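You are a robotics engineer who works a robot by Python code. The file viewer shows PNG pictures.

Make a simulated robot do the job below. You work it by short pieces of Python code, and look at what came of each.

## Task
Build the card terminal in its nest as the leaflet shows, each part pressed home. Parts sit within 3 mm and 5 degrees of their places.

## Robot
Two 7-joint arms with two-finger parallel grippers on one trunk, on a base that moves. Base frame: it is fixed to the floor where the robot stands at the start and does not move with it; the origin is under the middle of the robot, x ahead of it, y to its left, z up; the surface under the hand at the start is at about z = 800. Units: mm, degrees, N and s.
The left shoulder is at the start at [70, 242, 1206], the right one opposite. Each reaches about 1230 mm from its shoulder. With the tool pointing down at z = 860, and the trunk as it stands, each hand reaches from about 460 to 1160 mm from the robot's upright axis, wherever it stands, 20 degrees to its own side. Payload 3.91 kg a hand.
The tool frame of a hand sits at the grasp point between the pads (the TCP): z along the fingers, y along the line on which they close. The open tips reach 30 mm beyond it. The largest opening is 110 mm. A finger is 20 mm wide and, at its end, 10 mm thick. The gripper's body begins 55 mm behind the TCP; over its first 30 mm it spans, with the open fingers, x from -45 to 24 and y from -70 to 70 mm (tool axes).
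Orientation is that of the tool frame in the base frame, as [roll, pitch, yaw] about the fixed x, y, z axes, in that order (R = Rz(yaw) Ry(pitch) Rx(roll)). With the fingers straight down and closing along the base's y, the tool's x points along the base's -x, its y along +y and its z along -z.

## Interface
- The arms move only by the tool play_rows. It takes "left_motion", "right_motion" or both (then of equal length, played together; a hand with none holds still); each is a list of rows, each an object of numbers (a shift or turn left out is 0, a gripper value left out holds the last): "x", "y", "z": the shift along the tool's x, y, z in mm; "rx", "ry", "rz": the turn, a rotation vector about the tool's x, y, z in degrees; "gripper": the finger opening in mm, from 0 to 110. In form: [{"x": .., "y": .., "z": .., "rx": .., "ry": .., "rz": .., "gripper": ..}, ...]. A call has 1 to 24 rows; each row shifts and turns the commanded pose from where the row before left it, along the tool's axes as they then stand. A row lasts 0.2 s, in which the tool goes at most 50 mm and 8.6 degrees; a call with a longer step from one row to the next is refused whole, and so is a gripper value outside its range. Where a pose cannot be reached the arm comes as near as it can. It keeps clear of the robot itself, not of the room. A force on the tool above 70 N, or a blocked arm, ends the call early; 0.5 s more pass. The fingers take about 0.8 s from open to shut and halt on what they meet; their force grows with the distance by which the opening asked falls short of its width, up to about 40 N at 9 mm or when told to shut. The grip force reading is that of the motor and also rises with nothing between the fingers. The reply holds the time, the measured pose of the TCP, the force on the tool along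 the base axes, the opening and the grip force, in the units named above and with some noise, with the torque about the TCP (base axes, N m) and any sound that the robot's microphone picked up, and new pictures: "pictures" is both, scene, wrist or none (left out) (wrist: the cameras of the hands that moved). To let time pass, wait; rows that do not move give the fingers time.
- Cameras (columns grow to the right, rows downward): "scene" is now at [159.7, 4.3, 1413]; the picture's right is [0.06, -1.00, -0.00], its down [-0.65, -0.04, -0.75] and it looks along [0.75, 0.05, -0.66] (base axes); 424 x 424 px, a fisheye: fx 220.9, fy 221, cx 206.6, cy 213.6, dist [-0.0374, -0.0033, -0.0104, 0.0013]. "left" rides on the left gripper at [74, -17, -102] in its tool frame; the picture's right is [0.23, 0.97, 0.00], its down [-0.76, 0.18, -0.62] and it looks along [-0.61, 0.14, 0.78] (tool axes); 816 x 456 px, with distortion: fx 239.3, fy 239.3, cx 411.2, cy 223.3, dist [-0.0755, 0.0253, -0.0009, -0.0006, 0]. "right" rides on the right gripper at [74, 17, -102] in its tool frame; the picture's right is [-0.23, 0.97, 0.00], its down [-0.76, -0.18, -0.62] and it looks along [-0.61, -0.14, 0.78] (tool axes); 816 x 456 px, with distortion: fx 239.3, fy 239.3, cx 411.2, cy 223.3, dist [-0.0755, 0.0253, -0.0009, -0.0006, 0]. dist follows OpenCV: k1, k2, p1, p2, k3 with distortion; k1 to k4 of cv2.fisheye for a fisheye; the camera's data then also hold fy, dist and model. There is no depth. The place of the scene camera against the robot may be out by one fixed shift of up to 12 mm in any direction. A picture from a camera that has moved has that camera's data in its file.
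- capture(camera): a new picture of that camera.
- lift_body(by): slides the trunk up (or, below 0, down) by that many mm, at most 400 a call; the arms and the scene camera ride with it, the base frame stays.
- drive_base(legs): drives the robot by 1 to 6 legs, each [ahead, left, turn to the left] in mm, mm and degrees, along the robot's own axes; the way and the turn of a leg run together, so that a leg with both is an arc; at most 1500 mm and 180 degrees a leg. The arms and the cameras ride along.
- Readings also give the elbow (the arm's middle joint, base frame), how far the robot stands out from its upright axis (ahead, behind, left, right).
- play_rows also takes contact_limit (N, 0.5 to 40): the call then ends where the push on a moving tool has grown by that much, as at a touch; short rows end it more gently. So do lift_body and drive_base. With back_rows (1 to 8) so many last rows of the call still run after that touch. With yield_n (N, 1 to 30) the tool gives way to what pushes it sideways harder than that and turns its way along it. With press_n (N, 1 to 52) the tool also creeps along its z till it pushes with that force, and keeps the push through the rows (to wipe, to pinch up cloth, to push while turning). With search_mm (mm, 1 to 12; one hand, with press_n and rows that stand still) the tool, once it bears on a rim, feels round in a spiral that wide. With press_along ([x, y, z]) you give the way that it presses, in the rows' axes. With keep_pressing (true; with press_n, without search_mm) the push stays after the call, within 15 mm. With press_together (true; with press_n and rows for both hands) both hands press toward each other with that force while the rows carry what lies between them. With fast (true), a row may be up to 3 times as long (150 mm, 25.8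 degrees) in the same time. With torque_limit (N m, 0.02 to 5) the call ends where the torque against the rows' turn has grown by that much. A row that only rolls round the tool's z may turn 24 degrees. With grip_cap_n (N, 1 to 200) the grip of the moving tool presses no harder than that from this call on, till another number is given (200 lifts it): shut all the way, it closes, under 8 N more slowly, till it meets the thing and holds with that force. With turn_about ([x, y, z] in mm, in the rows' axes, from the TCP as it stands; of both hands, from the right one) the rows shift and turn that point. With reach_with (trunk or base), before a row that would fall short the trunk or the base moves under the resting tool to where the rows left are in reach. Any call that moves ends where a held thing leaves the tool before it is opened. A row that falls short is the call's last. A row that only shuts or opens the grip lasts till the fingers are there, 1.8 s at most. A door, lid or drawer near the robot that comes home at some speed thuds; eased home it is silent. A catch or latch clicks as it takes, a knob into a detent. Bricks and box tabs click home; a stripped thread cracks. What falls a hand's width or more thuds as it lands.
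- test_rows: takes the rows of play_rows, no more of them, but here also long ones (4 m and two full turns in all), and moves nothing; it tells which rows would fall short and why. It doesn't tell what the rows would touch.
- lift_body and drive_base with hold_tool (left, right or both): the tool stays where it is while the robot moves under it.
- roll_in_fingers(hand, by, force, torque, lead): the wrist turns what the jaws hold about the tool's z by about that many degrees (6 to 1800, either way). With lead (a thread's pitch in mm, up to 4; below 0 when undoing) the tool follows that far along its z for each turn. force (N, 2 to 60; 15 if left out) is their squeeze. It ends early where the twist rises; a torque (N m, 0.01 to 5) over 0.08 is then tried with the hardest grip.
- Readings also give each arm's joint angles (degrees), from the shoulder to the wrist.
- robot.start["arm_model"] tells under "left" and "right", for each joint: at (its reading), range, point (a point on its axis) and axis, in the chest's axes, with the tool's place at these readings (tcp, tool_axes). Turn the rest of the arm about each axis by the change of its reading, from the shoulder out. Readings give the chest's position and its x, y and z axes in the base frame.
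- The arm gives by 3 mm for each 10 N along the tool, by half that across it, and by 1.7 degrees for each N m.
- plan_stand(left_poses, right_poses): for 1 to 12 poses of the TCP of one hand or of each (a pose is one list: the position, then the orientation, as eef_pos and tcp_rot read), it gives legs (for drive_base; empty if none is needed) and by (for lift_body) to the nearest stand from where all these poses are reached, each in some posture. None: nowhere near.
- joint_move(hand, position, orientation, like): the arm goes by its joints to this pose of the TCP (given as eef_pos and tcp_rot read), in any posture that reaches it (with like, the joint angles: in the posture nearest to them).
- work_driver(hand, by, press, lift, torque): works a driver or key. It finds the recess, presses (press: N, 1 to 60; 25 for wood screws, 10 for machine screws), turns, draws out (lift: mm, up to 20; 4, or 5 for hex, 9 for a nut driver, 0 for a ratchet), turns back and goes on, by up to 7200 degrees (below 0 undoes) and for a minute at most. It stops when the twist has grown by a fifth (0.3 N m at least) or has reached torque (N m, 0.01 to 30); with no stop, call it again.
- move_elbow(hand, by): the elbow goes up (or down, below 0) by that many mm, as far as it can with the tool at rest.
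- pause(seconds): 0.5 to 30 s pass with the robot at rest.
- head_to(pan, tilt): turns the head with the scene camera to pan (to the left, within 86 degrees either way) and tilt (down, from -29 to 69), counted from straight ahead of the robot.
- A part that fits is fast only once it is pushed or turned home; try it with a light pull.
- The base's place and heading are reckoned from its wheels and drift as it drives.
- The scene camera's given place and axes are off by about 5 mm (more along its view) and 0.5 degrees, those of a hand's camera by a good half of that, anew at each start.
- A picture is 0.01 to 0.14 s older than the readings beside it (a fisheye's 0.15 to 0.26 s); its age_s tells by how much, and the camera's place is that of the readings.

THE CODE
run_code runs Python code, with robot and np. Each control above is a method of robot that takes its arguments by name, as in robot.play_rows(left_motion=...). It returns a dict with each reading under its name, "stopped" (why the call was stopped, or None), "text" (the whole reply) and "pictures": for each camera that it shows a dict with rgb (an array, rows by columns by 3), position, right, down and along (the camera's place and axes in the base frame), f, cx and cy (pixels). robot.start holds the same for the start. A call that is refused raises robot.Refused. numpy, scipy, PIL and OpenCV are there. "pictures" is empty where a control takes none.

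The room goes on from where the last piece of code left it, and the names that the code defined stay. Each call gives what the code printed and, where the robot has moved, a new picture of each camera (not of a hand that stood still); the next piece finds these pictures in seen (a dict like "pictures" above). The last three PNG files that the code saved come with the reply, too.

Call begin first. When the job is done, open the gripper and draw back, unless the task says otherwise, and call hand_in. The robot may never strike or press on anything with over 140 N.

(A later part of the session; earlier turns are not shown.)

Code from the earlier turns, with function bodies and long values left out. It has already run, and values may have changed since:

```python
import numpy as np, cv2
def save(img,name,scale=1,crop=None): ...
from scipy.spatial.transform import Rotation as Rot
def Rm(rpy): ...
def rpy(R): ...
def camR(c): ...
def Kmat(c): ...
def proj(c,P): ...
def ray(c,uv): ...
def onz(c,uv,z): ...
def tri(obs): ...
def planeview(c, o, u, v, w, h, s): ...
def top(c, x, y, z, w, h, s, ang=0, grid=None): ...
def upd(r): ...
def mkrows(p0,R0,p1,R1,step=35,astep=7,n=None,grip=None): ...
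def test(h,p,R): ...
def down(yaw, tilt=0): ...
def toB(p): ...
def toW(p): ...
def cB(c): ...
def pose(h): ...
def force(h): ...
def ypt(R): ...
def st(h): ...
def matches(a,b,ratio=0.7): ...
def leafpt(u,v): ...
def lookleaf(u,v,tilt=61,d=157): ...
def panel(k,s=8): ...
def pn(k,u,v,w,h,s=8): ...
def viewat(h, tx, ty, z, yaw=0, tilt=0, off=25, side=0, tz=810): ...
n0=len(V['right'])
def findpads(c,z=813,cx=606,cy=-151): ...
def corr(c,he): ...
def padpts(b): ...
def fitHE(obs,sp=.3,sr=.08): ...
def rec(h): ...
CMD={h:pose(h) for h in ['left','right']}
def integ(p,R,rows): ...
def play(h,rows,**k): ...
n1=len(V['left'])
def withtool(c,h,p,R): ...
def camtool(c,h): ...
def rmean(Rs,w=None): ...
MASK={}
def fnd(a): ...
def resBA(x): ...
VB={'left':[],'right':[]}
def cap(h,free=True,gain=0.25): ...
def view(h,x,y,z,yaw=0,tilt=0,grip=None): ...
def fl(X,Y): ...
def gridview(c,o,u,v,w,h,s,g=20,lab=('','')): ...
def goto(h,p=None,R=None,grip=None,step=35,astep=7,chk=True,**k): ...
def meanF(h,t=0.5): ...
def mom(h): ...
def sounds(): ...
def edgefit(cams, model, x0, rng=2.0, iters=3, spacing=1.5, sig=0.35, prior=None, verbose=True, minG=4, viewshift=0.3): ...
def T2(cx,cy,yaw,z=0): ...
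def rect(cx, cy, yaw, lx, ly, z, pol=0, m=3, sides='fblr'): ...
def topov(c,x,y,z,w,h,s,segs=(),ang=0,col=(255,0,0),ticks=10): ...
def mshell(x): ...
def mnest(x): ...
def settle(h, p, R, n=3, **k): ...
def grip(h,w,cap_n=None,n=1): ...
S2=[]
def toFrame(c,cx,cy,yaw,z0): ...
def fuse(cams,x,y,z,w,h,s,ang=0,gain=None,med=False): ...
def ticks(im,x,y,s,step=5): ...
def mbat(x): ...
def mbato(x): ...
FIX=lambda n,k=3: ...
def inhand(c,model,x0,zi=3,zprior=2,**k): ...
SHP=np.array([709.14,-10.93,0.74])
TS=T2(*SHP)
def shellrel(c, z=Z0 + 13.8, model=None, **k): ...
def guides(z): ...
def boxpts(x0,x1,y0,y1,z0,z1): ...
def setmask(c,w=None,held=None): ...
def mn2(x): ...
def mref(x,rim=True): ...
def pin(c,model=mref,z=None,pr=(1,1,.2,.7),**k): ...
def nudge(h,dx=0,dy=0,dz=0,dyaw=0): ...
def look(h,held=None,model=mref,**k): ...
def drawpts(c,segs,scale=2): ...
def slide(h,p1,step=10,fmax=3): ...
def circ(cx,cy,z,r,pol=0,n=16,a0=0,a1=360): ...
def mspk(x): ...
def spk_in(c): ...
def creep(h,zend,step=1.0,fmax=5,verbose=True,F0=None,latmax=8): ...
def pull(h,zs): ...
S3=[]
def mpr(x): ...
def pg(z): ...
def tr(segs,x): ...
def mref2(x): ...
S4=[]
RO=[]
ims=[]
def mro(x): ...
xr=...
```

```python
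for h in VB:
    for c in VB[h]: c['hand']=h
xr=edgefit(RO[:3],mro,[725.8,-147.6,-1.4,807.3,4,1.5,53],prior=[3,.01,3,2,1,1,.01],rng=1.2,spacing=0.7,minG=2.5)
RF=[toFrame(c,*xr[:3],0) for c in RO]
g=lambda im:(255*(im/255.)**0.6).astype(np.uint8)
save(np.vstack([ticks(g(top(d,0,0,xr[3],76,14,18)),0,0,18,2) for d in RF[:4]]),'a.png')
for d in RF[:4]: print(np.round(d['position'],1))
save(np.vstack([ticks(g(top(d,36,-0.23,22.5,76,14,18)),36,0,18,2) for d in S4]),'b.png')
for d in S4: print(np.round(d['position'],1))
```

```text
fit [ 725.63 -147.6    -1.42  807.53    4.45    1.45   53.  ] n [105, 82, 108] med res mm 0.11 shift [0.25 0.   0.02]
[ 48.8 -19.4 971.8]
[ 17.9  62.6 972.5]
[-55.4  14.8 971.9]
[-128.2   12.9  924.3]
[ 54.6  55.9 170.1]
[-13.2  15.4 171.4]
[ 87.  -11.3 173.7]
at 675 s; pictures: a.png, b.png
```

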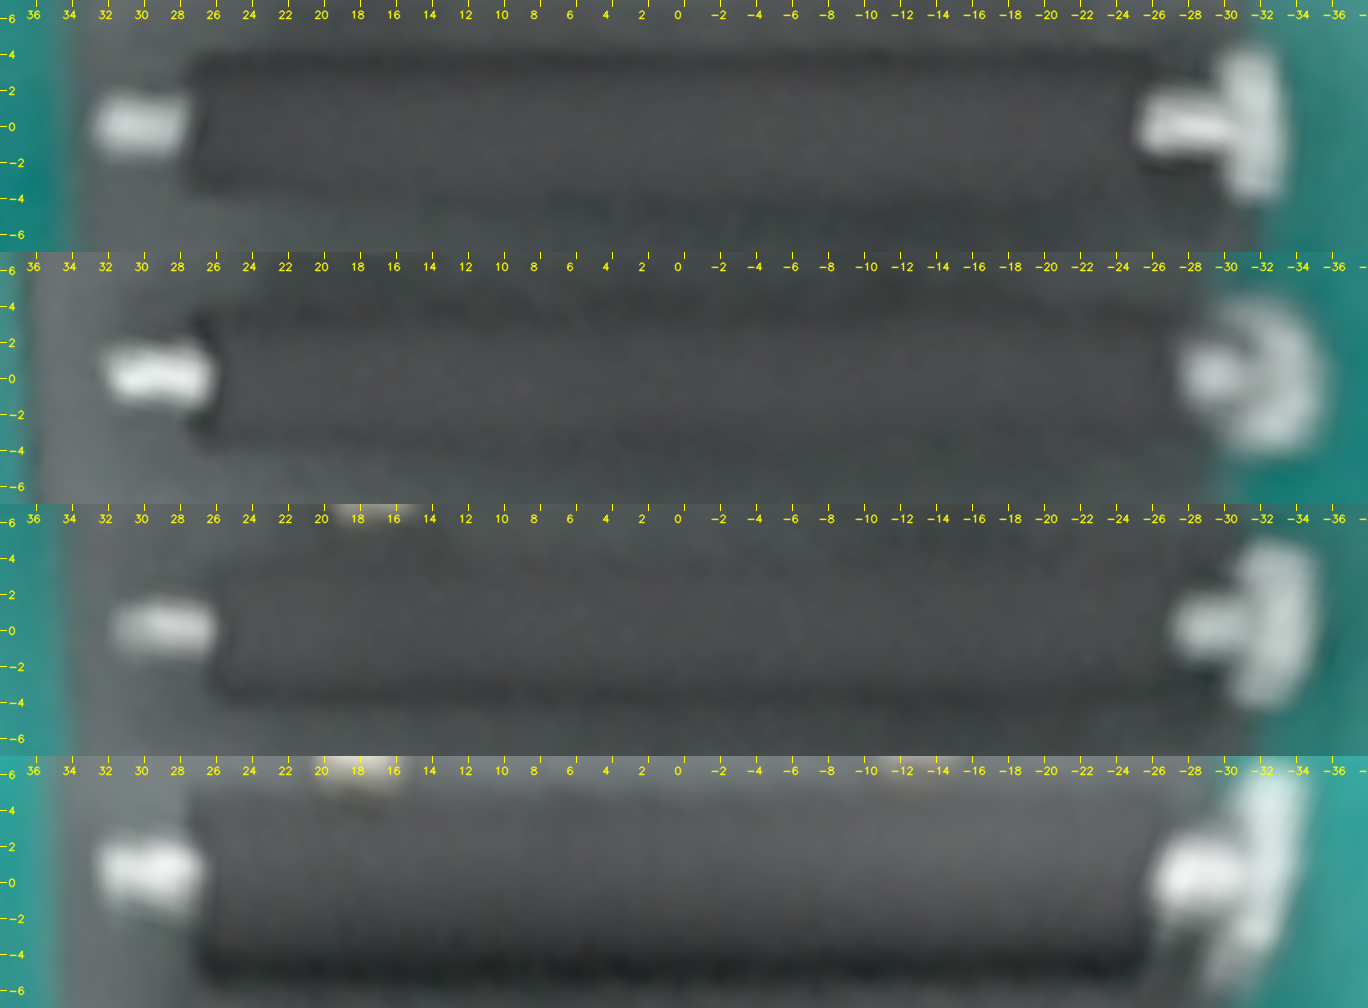

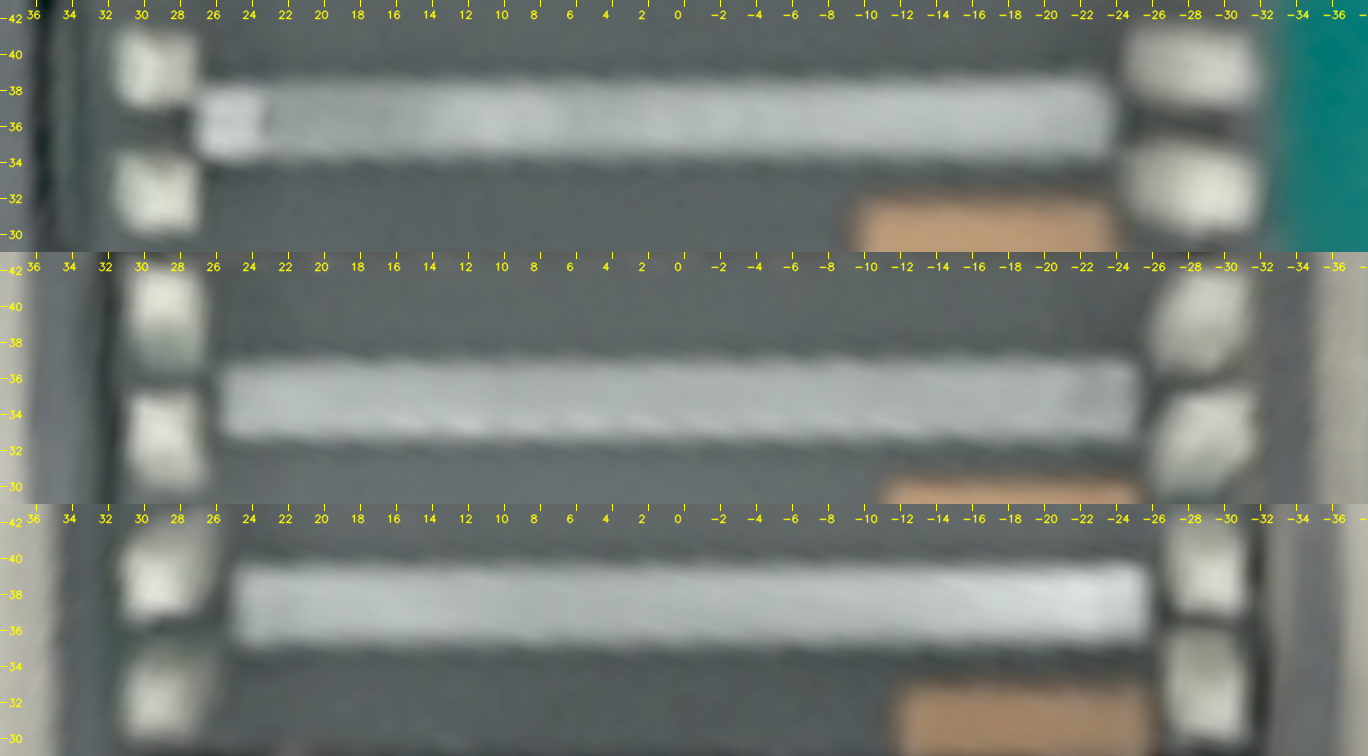

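```python
pr_=T2(*xr[:3])(0,1.9,0); RR=down(xr[2]-90)
goto('right',[pr_[0],pr_[1],880],RR,grip=19)
c=settle('right',[pr_[0],pr_[1],846],RR)
def mro2(x):
    cx,cy,yaw,z,r,rs,Lr=x; T=T2(cx,cy,yaw)
    return mro(x)[:4]+[(T(1,32,z),T(-1,32,z),1),(T(-1,26.2,z),T(1,26.2,z),1)]
x=edgefit([setmask(RO[1],70)],mro2,xr,prior=FIX(7),viewshift=0,rng=1.2,spacing=0.5)
c['mask']=MASK['right']*0+255
x=edgefit([c],mro2,xr,prior=[3,3,.01,.01,.01,.01,.01],viewshift=0,rng=1.2,spacing=0.5); print(c['tp'],pr_)
o=creep('right',834.3,2,2.5)
grip('right',0,14)
goto('right',[pr_[0],pr_[1],855],step=6); upd(robot.pause(seconds=0.5)); c=cap('right'); c['mask']=MASK['right']*0+255
def ro_in(c):
    y=ypt(c['tR'])[0]+90; p=T2(c['tp'][0],c['tp'][1],y)(0,-1.9,0)
    x=edgefit([c],lambda x:[mro2(x)[i] for i in (0,1,4,5)],[p[0],p[1],y,c['tp'][2]-26.8,*xr[4:]],prior=[3,3,.01,.01,.01,.01,.01],viewshift=0,rng=1.2,spacing=0.5)
    print('roller from tcp',np.round(Rot.from_euler('z',y,degrees=True).as_matrix().T@(np.r_[x[:2],x[3]]-c['tp']),2)); return x
x=ro_in(c)
save(g(topov(c,*x[:2],x[3],84,30,14,mro2(x),ang=x[2],ticks=5)),'a.png')
```

```text
fit [ 725.89 -147.56   -1.45  807.53    4.45    1.45   53.  ] n [27] med res mm 0.08 shift [0. 0. 0.]
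fit [ 725.24 -146.66   -1.42  807.53    4.45    1.45   53.  ] n [27] med res mm 0.18 shift [0. 0. 0.]
[ 725.39475465 -145.82260681  845.83694687] [ 725.68204717 -145.70058504    0.        ]
right t 688.7 pos [ 725.3 -145.8  834.4] yaw/tilt/lean [-91.4  -0.    0.1] F [-0.4 -1.   0.2] M [-0.    0.01  0.03] w 6.5 gf 32.9 stop None
   > right joints allow a turn about the tool's z of: [200.0, -150.0]
fit [ 725.32 -148.34   -1.41  827.8     4.45    1.45   53.  ] n [19] med res mm 0.07 shift [0. 0. 0.]
roller from tcp [ -0.11  -2.41 -26.8 ]
at 690 s; pictures: scene, right, a.png
```

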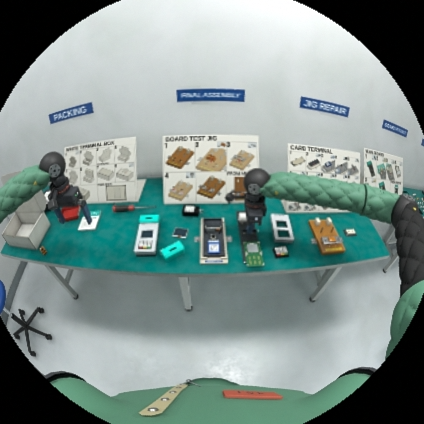

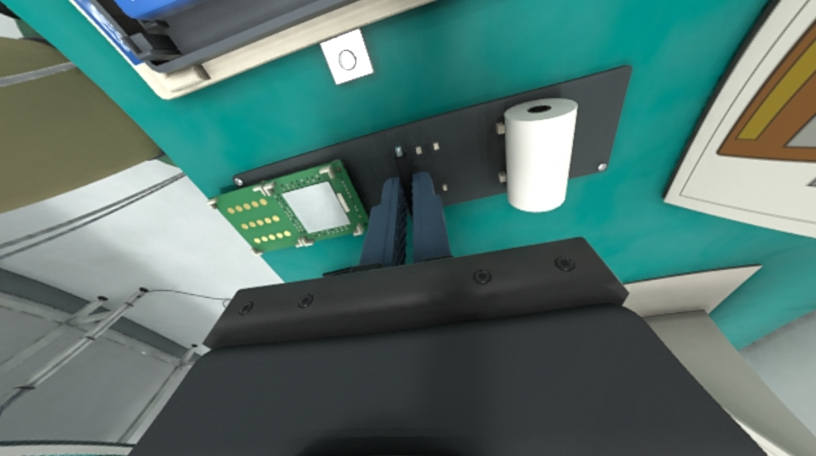

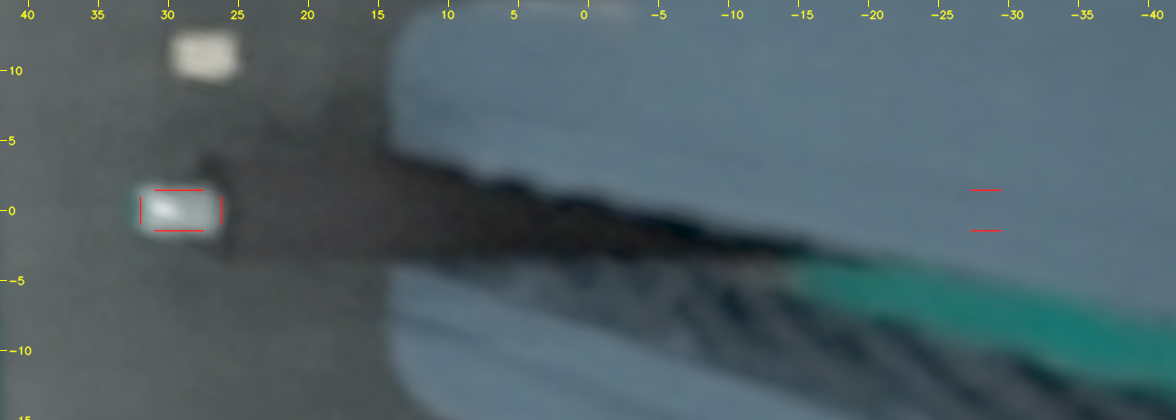

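```python
goto('right',[725,-140,900],step=20); p=TS(36.1,2.1,0); RR=down(SHP[2]-90)
goto('right',[p[0],p[1],900],RR)
c=settle('right',[p[0],p[1],868],RR)
HR=(-36,32,-5,5,21,33)
d=pin(setmask(c,held=HR),mref2); d2=dict(d); d2['mask']=MASK['right']*0+255; x=ro_in(d2)
def forks(z): return sum([rect(36.05+a,-0.23+b_,0,3.4,3.6,z,m=0) for a in (3.5,-3.5) for b_ in (29,-29)],[])
save(g(topov(d,36,10,24,70,40,14,forks(24),ticks=5)),'a.png')
```

```text
ref seen off by [-0.32 -0.73 -0.08 -0.75] | tcp in shell [36.53  3.45 61.19] [-89.85   0.06   0.06]
fit [36.22  1.35  0.15 34.39  4.45  1.45 53.  ] n [19] med res mm 0.10 shift [0. 0. 0.]
roller from tcp [ -0.32  -2.1  -26.8 ]
at 697 s; pictures: scene, right, a.png
```

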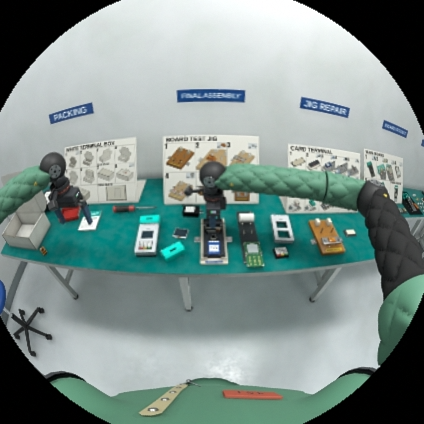

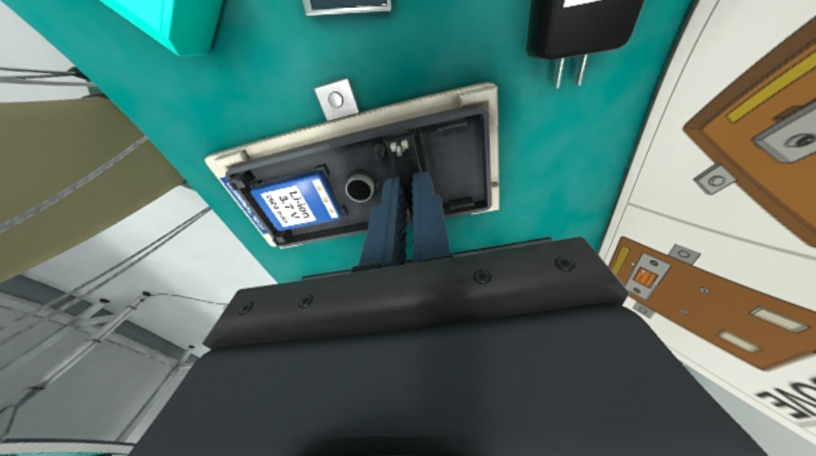

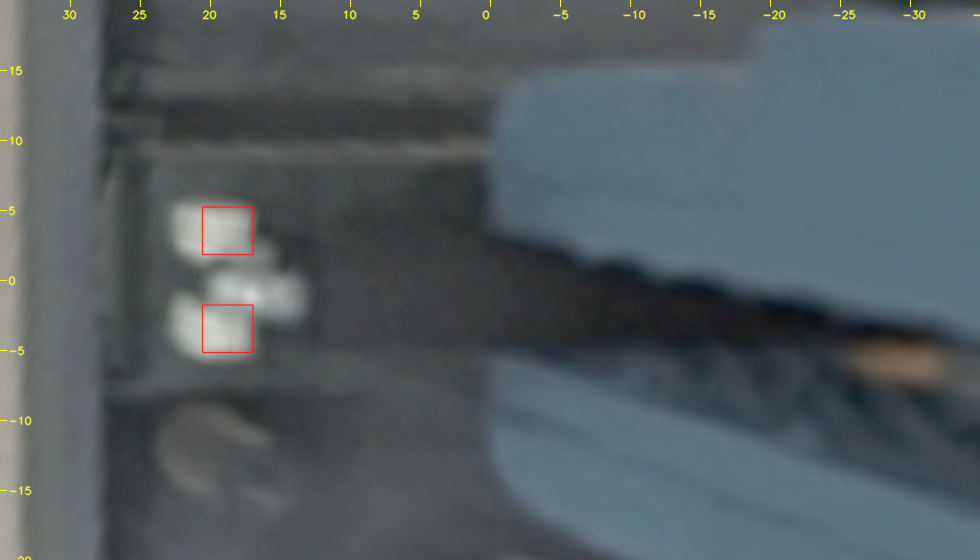

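```python
nudge('right',-0.3,-1.4,-2.5,-0.1); d=look('right',HR,mref2)
nudge('right',0,0,-2); d=look('right',HR,mref2)
save(g(topov(d,36,10,24,70,40,14,forks(24),ticks=5)),'a.png')
```

```text
ref seen off by [-0.59 -0.83 -0.09 -0.44] | tcp in shell [36.5   2.19 58.15] [-89.87   0.07   0.05]
ref seen off by [-0.39 -0.8  -0.03 -0.09] | tcp in shell [36.37  1.83 56.01] [-89.87   0.02   0.05]
at 699 s; pictures: scene, right, a.png
```

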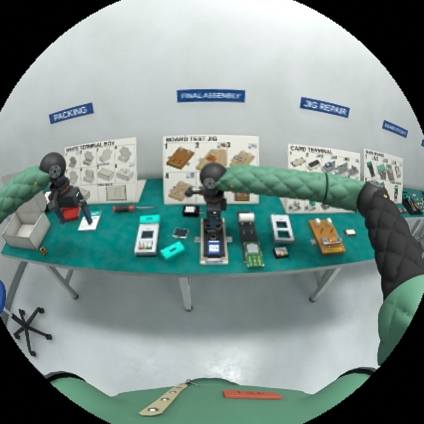

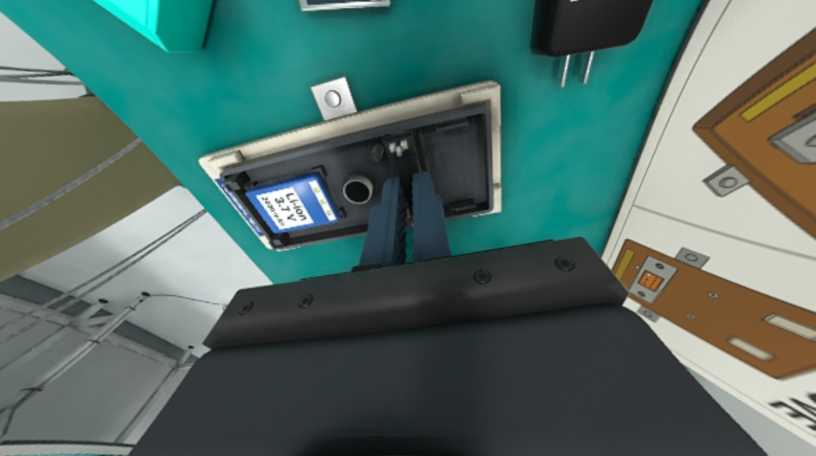

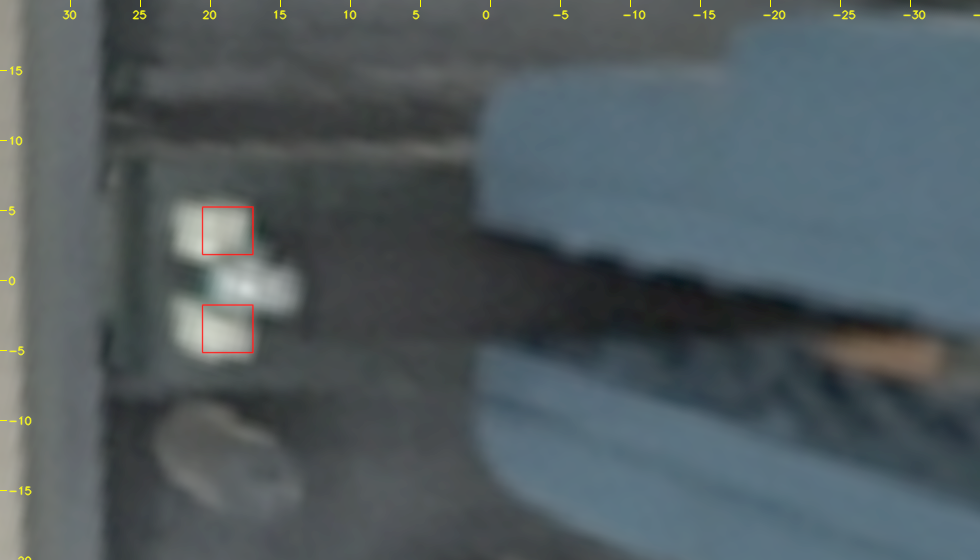

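```python
z=CMD['right'][0][2]
o=creep('right',z-12,0.8,8); d=look('right',HR,mref2)
save(g(topov(d,36,10,22.5,70,40,14,forks(24),ticks=5)),'a.png')
```

```text
z 862.7 read 862.1 F [ 0.6  0.6 -1.5] M [ 0.    0.03 -0.02] w 6.5 
z 861.9 read 862.2 F [ 0.9 -0.1 -1.7] M [ 0.02 -0.03  0.  ] w 6.5 
z 861.1 read 861.4 F [ 0.9  1.  -1.4] M [-0.    0.01  0.01] w 6.5 
z 860.3 read 861.0 F [ 0.8  1.  -1.6] M [ 0.01 -0.03  0.01] w 6.5 
z 858.7 read 858.6 F [ 0.8  1.5 -2. ] M [0.04 0.01 0.02] w 6.5 
z 857.1 read 858.0 F [-0.   0.2 -1.7] M [-0.01  0.02 -0.01] w 6.5 
z 856.3 read 856.1 F [0.7 1.5 0.4] M [ 0.05 -0.01 -0.02] w 6.5 ['heard: snap']
z 855.5 read 856.0 F [0.6 1.3 3.4] M [ 0.01  0.04 -0.02] w 6.5 
z 854.7 read 856.0 F [-0.1  0.7  4.5] M [0.01 0.03 0.  ] w 6.5 
z 853.9 read 856.0 F [0.2 0.7 7.2] M [-0.02  0.01  0.01] w 6.5 
z 853.1 read 856.0 F [-0.2  0.6  6.3] M [-0.01  0.04 -0.01] w 6.5 
z 852.3 read 855.9 F [-0.4  0.4  9.9] M [-0.01  0.04  0.01] w 6.5 
ref seen off by [-0.87 -0.49 -0.08 -0.25] | tcp in shell [36.01  1.99 49.22] [-89.88   0.04  -0.  ]
at 712 s; pictures: scene, right, a.png
```

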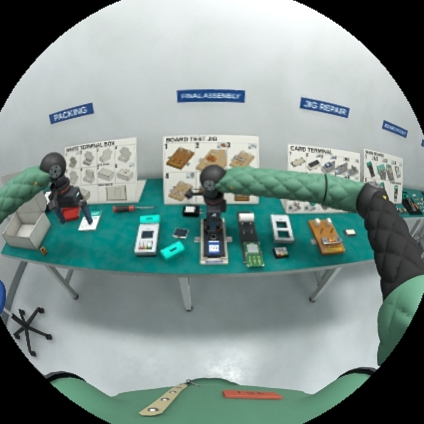

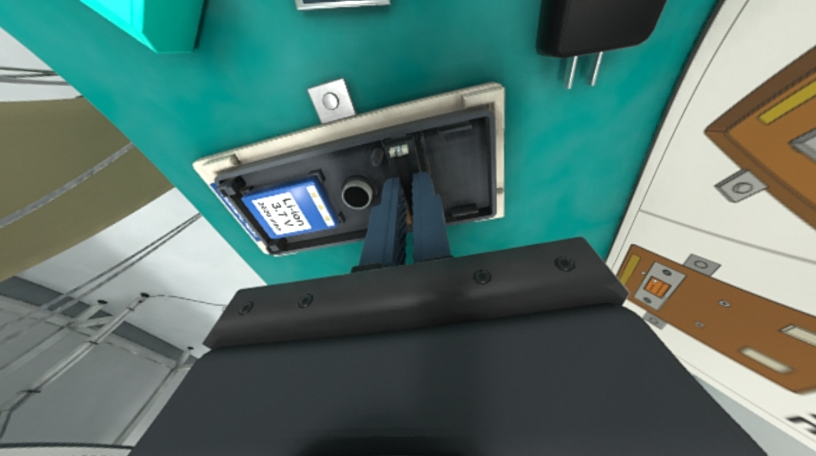

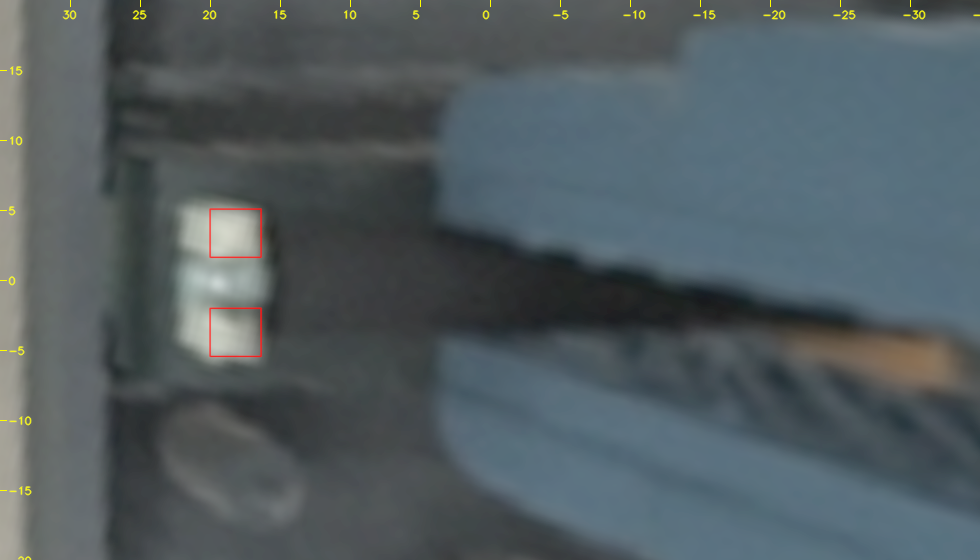

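```python
o=creep('right',850.5,1,13,F0=np.zeros(3))
goto('right',[*CMD['right'][0][:2],856.5],chk=False); grip('right',18)
goto('right',[*CMD['right'][0][:2],880],step=10); grip('right',90)
d=pin(setmask(view('right',770,-15,878,0)),mref2)
save(g(ticks(top(d,25,0,22.5,90,70,9),25,0,9)),'a.png')
BV=VB['right'][n0:n0+10]+VB['left'][n1:n1+11]
BD=np.array([601.2,-151.4,0.72])
BF=[toFrame(c,*BD,812.8) for c in BV]
save(np.hstack([ticks(fuse(BF,30,0,z,74,124,8),30,0,8) for z in (0,4,7.5)]),'b.png',0.95)
save(ticks(top(BF[5],30,0,0,100,140,7),30,0,7),'c.png')
```

```text
z 851.3 read 855.9 F [-1.6 -0.1 12.6] M [-0.02  0.04 -0.02] w 6.5 
z 850.5 read 855.9 F [-1.   0.8 14.7] M [-0.04  0.06 -0.02] w 6.5 
right t 716.0 pos [744.8  -9.4 855.9] yaw/tilt/lean [-89.4   0.1   0. ] F [ 0.2  0.5 -0.2] M [-0.02 -0.01 -0.02] w 17.5 gf 0.0 stop None
   > right joints allow a turn about the tool's z of: [190.0, -150.0]
right t 718.6 pos [744.2  -9.5 880.4] yaw/tilt/lean [-89.3   0.3   0. ] F [0.2 0.7 0.1] M [-0.05  0.   -0.03] w 90.1 gf 0.1 stop None
   > right joints allow a turn about the tool's z of: [190.0, -150.0]
ref seen off by [-0.15 -0.51  0.11  0.04] | tcp in shell [60.69 -3.75 69.82] [-0.86 -0.06 -0.46]
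at 722 s; pictures: scene, right, a.png, b.png, c.png
```

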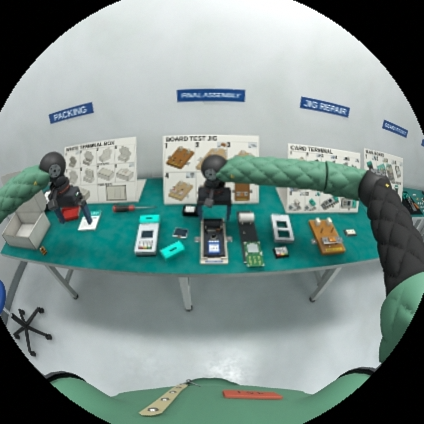

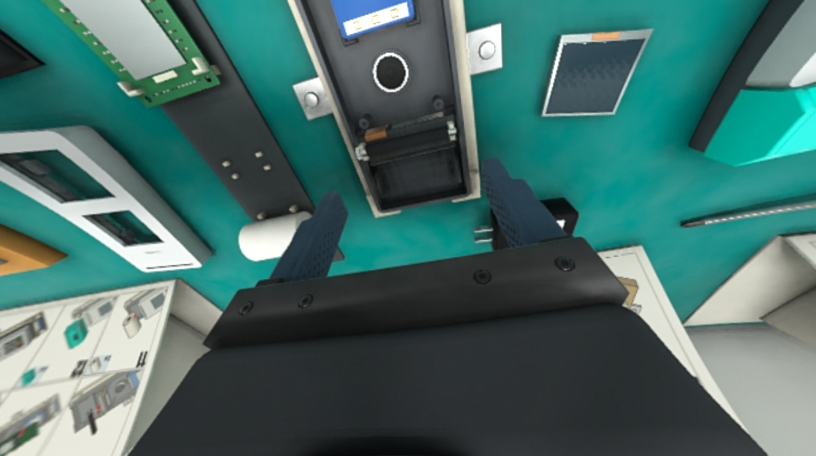

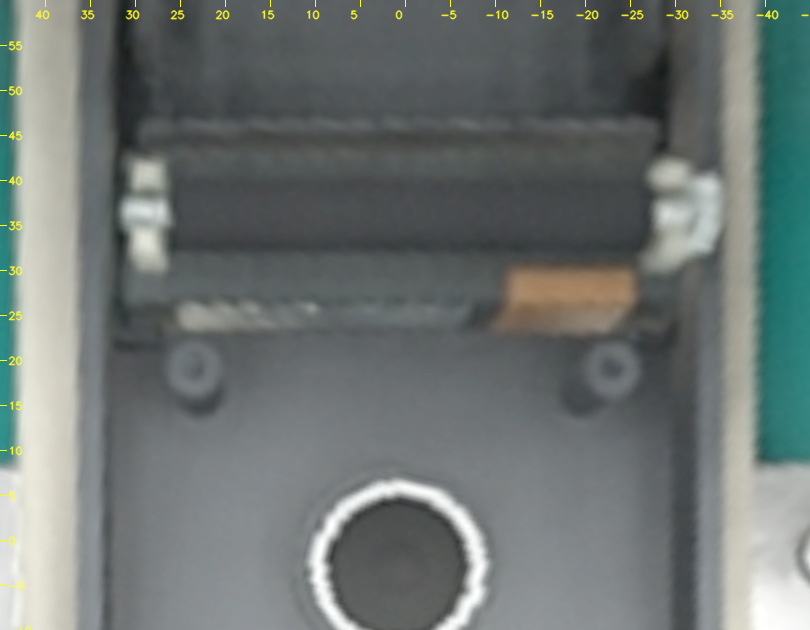

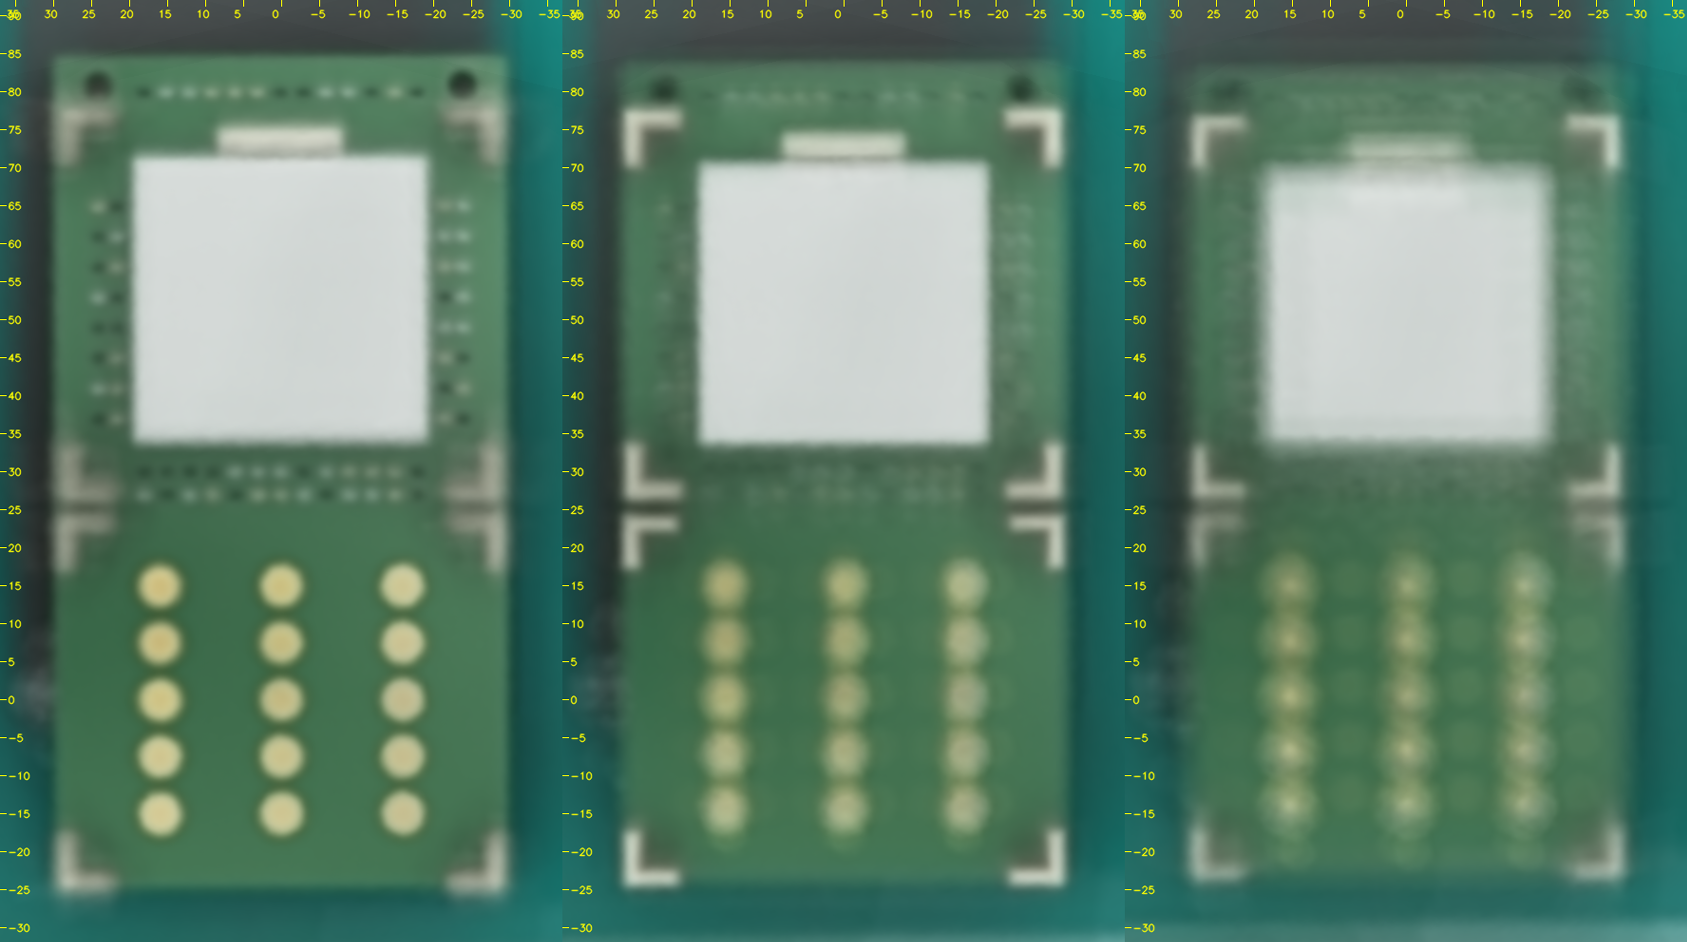

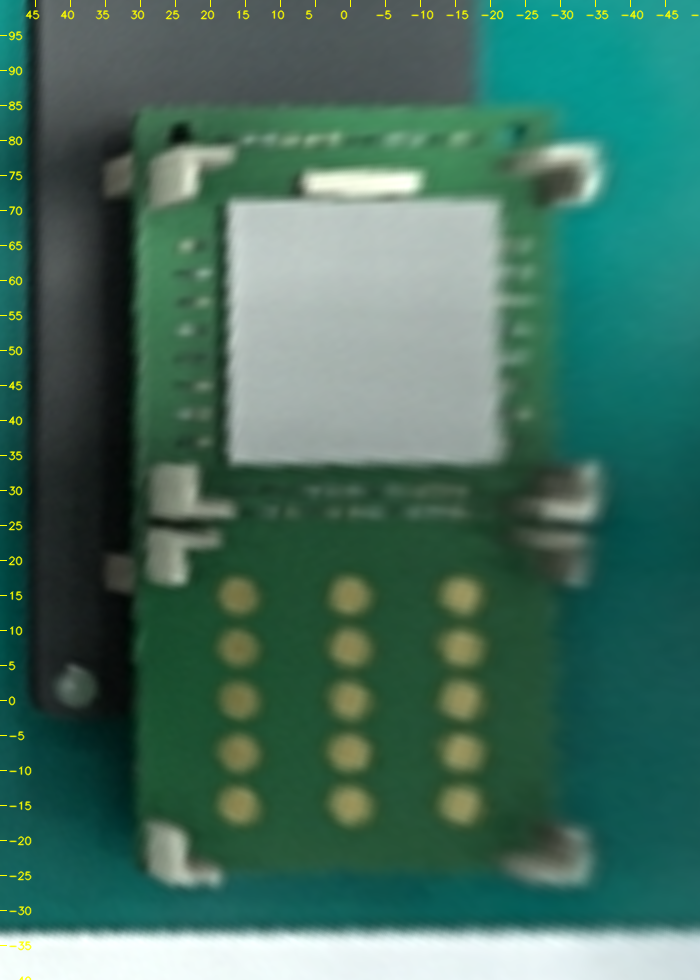

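```python
def mbd(x):
    cx,cy,yaw,z,rp,sx,sl,sw,sz=x; T=T2(cx,cy,yaw); sg=[]
    for i in range(-2,3):
        for j in (-1,0,1):
            p=T(i*7.5,j*16,0); sg+=circ(p[0],p[1],z,rp,1,n=6)
    p=T(sx,0,0); return sg+rect(p[0],p[1],yaw,sl,sw,z+sz,1,2)
xbd=edgefit(BV[::2],mbd,[*BD,812.8,2.8,52.5,37,38.5,2.5],rng=1,iters=2)
pbd=T2(*xbd[:3])(30,0,0); RB=down(xbd[2])
goto('right',[700,-100,900]); goto('right',[pbd[0],pbd[1],880],RB,grip=76)
c=settle('right',[pbd[0],pbd[1],855],RB)
x=edgefit([setmask(c)],mbd,xbd,prior=[3,3,3,1]+[.01]*5,viewshift=0,rng=1.5); print(c['tp'],pbd)
nudge('right',x[0]-xbd[0]+pbd[0]-c['tp'][0],x[1]-xbd[1]+pbd[1]-c['tp'][1],-3)
o=creep('right',839.5,3,2.5)
c=setmask(cap('right')); x=inhand(c,mbd,xbd,rng=1.5)
```

```text
fit [ 601.19 -151.4     0.84  812.72    2.69   52.31   37.48   38.64    2.  ] n [270, 270, 270, 270, 270, 270, 260, 270, 270, 270, 270] med res mm 0.10 shift [0.08 0.08 0.18]
fit [ 600.67 -150.72    0.84  812.33    2.69   52.31   37.48   38.64    2.  ] n [270] med res mm 0.02 shift [0. 0. 0.]
[ 630.8302519  -150.11275967  854.95032806] [ 631.19124103 -150.95760934    0.        ]
fit [ 601.26 -151.42    0.81  812.49    2.69   52.31   37.48   38.64    2.  ] n [270] med res mm 0.09 shift [0. 0. 0.]
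in hand (fwd,left,up) [-29.78  -0.14 -27.18] dyaw -0.18 tilt/lean [ 0.15 -0.08]
at 737 s; pictures: scene, right
```

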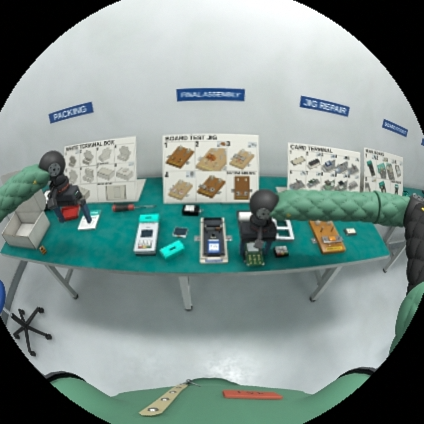

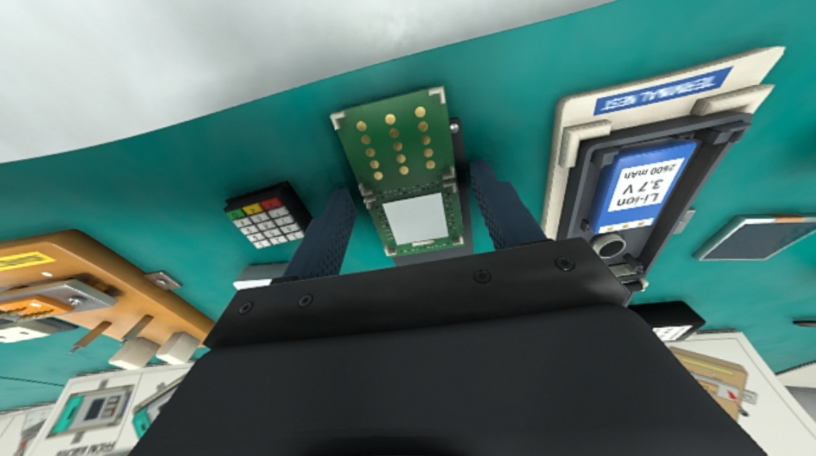

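```python
grip('right',0,18)
nudge('right',0,0,4); nudge('right',0,0,8); st('right')
c=cap('right'); c['mask']=MASK['right']*0+255
def mbd6(x):
    # full pose: x,y,yaw,z,pitch,roll about the board's middle
    sg=mbd(np.r_[-30,0,0,0,xbd[4:]]); R=Rot.from_euler('ZYX',[x[2],x[4],x[5]],degrees=True).as_matrix(); o=np.array([x[0],x[1],x[3]])
    return [(R@np.array(a)+o,R@np.array(b_)+o,p_) for a,b_,p_ in sg]
def bd_in(c):
    y=ypt(c['tR']); c=dict(c); c['mask']=MASK['right']*0+255
    x=edgefit([c],mbd6,[c['tp'][0],c['tp'][1],y[0],c['tp'][2]-27,0,0],prior=[3,3,3,3,3,3],viewshift=0,rng=1.5)
    print('board from tcp',np.round(np.array([x[0],x[1],x[3]])-c['tp'],2),'tool',np.round(y,2)); return x
x=bd_in(c)
```

```text
right t 738.9 pos [ 631.2 -151.1  838.4] yaw/tilt/lean [ 1.1 -0.1  0.2] F [-0.6 -0.8  1. ] M [-0.04 -0.05 -0.01] w 59.4 gf 15.4 stop None
   > right joints allow a turn about the tool's z of: [280.0, -60.0]
right t 741.1 pos [ 631.4 -150.4  851.2] yaw/tilt/lean [ 1.1 -0.2  0.3] F [-0.4  0.1 -0.2] M [-0.02  0.03  0.01] w 59.4 gf 16.0 stop None
fit [ 631.48 -150.82    0.98  825.02    0.24    0.27] n [270] med res mm 0.09 shift [0. 0. 0.]
board from tcp [  0.31   0.07 -26.54] tool [ 1.06 -0.2   0.22]
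at 741 s; pictures: scene, right
```

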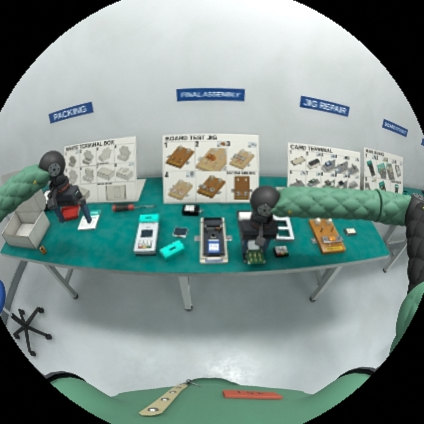

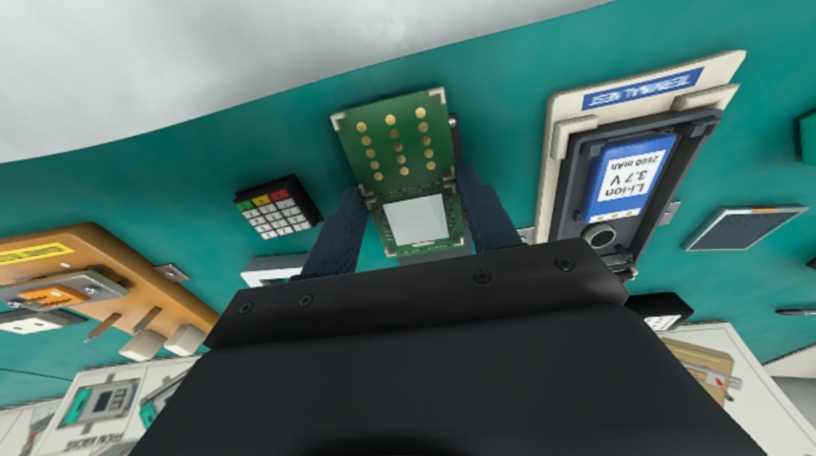

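```python
SV=S3+S4+[d]
save(np.hstack([ticks(fuse(SV,20,0,z,70,30,11,gain=(20,110)),20,0,11,2) for z in (17,20)]),'a.png')
save(np.vstack([ticks(fuse([S3[0],S3[1],S2 and pin(setmask(S2[0],110)),pin(setmask(S2[3],110)),pin(setmask(S2[4],110))],-82,0,z,84,30,14,gain=(20,130)),-82,0,14,2) for z in (17,21)]),'b.png')
goto('right',[631,-150,890],step=15); p=TS(-31.1,-0.3,0); RB=down(SHP[2])
goto('right',[p[0],p[1],890],RB,step=25)
c=settle('right',[p[0],p[1],866],RB)
HBD=(-56,56,-31,31,18,29)
d=pin(setmask(c,held=HBD),mref); x=bd_in(d)
```

```text
ref seen off by [-0.43 -0.05 -0.06  0.46] | tcp in shell [-28.54   6.45  67.96] [-0.72 -0.2   0.18]
ref seen off by [-0.   -1.23  0.03  0.05] | tcp in shell [-69.34  -1.26  71.35] [179.26   0.02  -0.25]
ref seen off by [-0.03 -0.05  0.06  0.1 ] | tcp in shell [ 1.28 21.2  75.98] [89.04 -0.08  0.07]
ref seen off by [-0.43 -0.05 -0.06  0.46] | tcp in shell [-28.54   6.45  67.96] [-0.72 -0.2   0.18]
ref seen off by [-0.   -1.23  0.03  0.05] | tcp in shell [-69.34  -1.26  71.35] [179.26   0.02  -0.25]
ref seen off by [-0.03 -0.05  0.06  0.1 ] | tcp in shell [ 1.28 21.2  75.98] [89.04 -0.08  0.07]
ref seen off by [-0.16  0.43  0.08 -1.01] | tcp in shell [-30.73  -0.72  59.17] [-0.32 -0.05 -0.23]
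fit [-30.35  -0.88  -0.39  32.64   0.09  -0.06] n [270] med res mm 0.10 shift [0. 0. 0.]
board from tcp [  0.38  -0.16 -26.53] tool [-0.32 -0.05 -0.23]
at 748 s; pictures: scene, right, a.png, b.png
```

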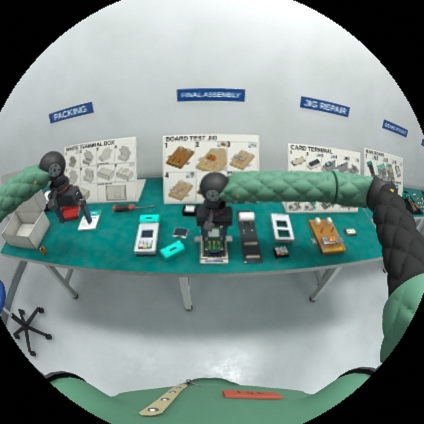

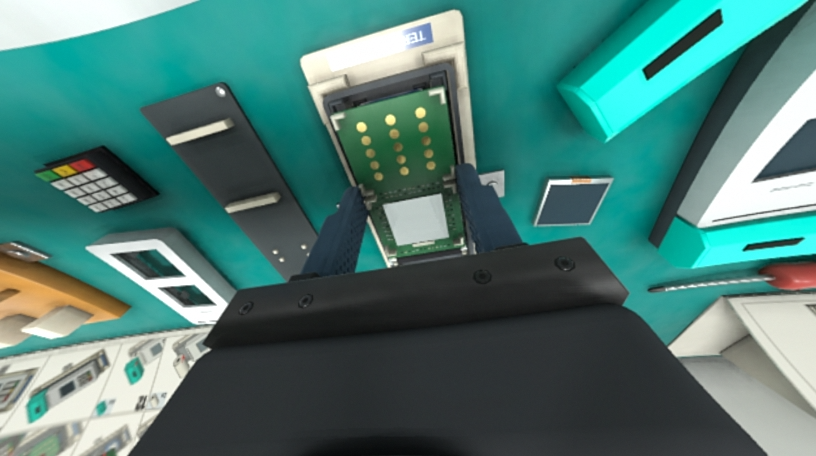

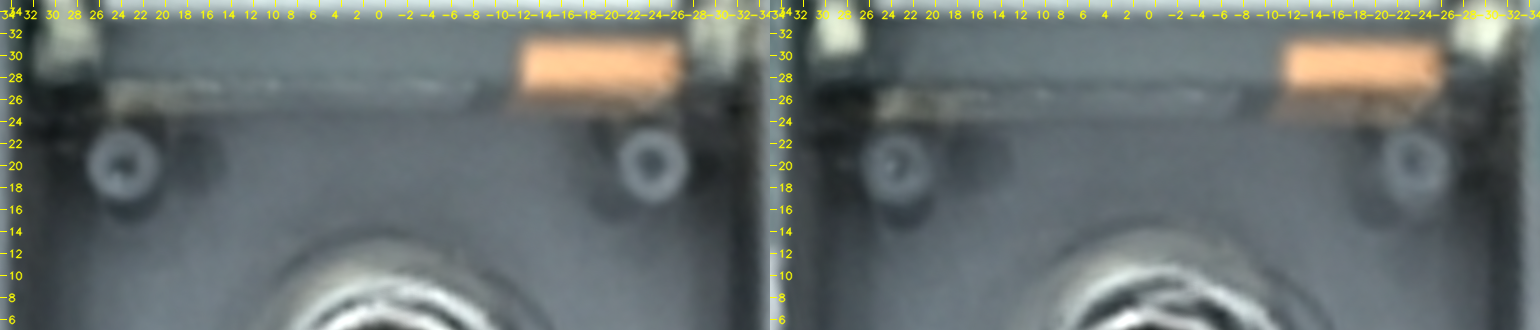

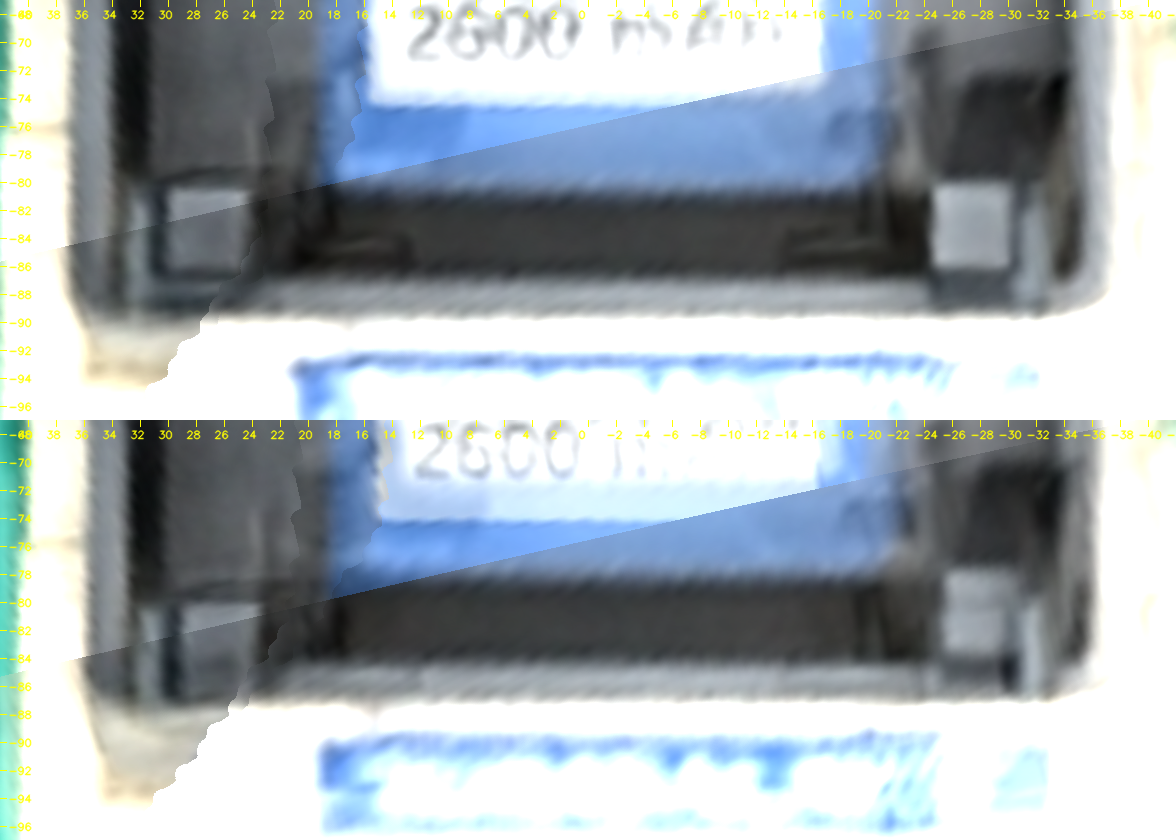

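```python
nudge('right',-0.5,0.6,-3,0.35); d=look('right',HBD); x=bd_in(d)
nudge('right',0,0,-3); d=look('right',HBD); x=bd_in(d)
segs=[(np.array(a)-[0,0,0],np.array(b_),p_) for a,b_,p_ in mref([0,0,0,0])]
save(g(topov(d,-40,0,10,110,170,6,segs,ticks=10)),'a.png')
```

```text
ref seen off by [-0.01  0.22 -0.04 -0.58] | tcp in shell [-31.32   0.2   55.03] [ 0.3  -0.09  0.29]
fit [-30.94   0.28   0.22  28.47   0.11   0.39] n [270] med res mm 0.09 shift [0. 0. 0.]
board from tcp [  0.37   0.08 -26.56] tool [ 0.3  -0.09  0.29]
ref seen off by [ 0.12  0.13 -0.09  0.1 ] | tcp in shell [-31.24   0.09  51.96] [ 0.32 -0.09  0.26]
fit [-30.87   0.16   0.23  25.41   0.13   0.31] n [270] med res mm 0.09 shift [0. 0. 0.]
board from tcp [  0.37   0.08 -26.55] tool [ 0.32 -0.09  0.26]
at 750 s; pictures: scene, right, a.png
```

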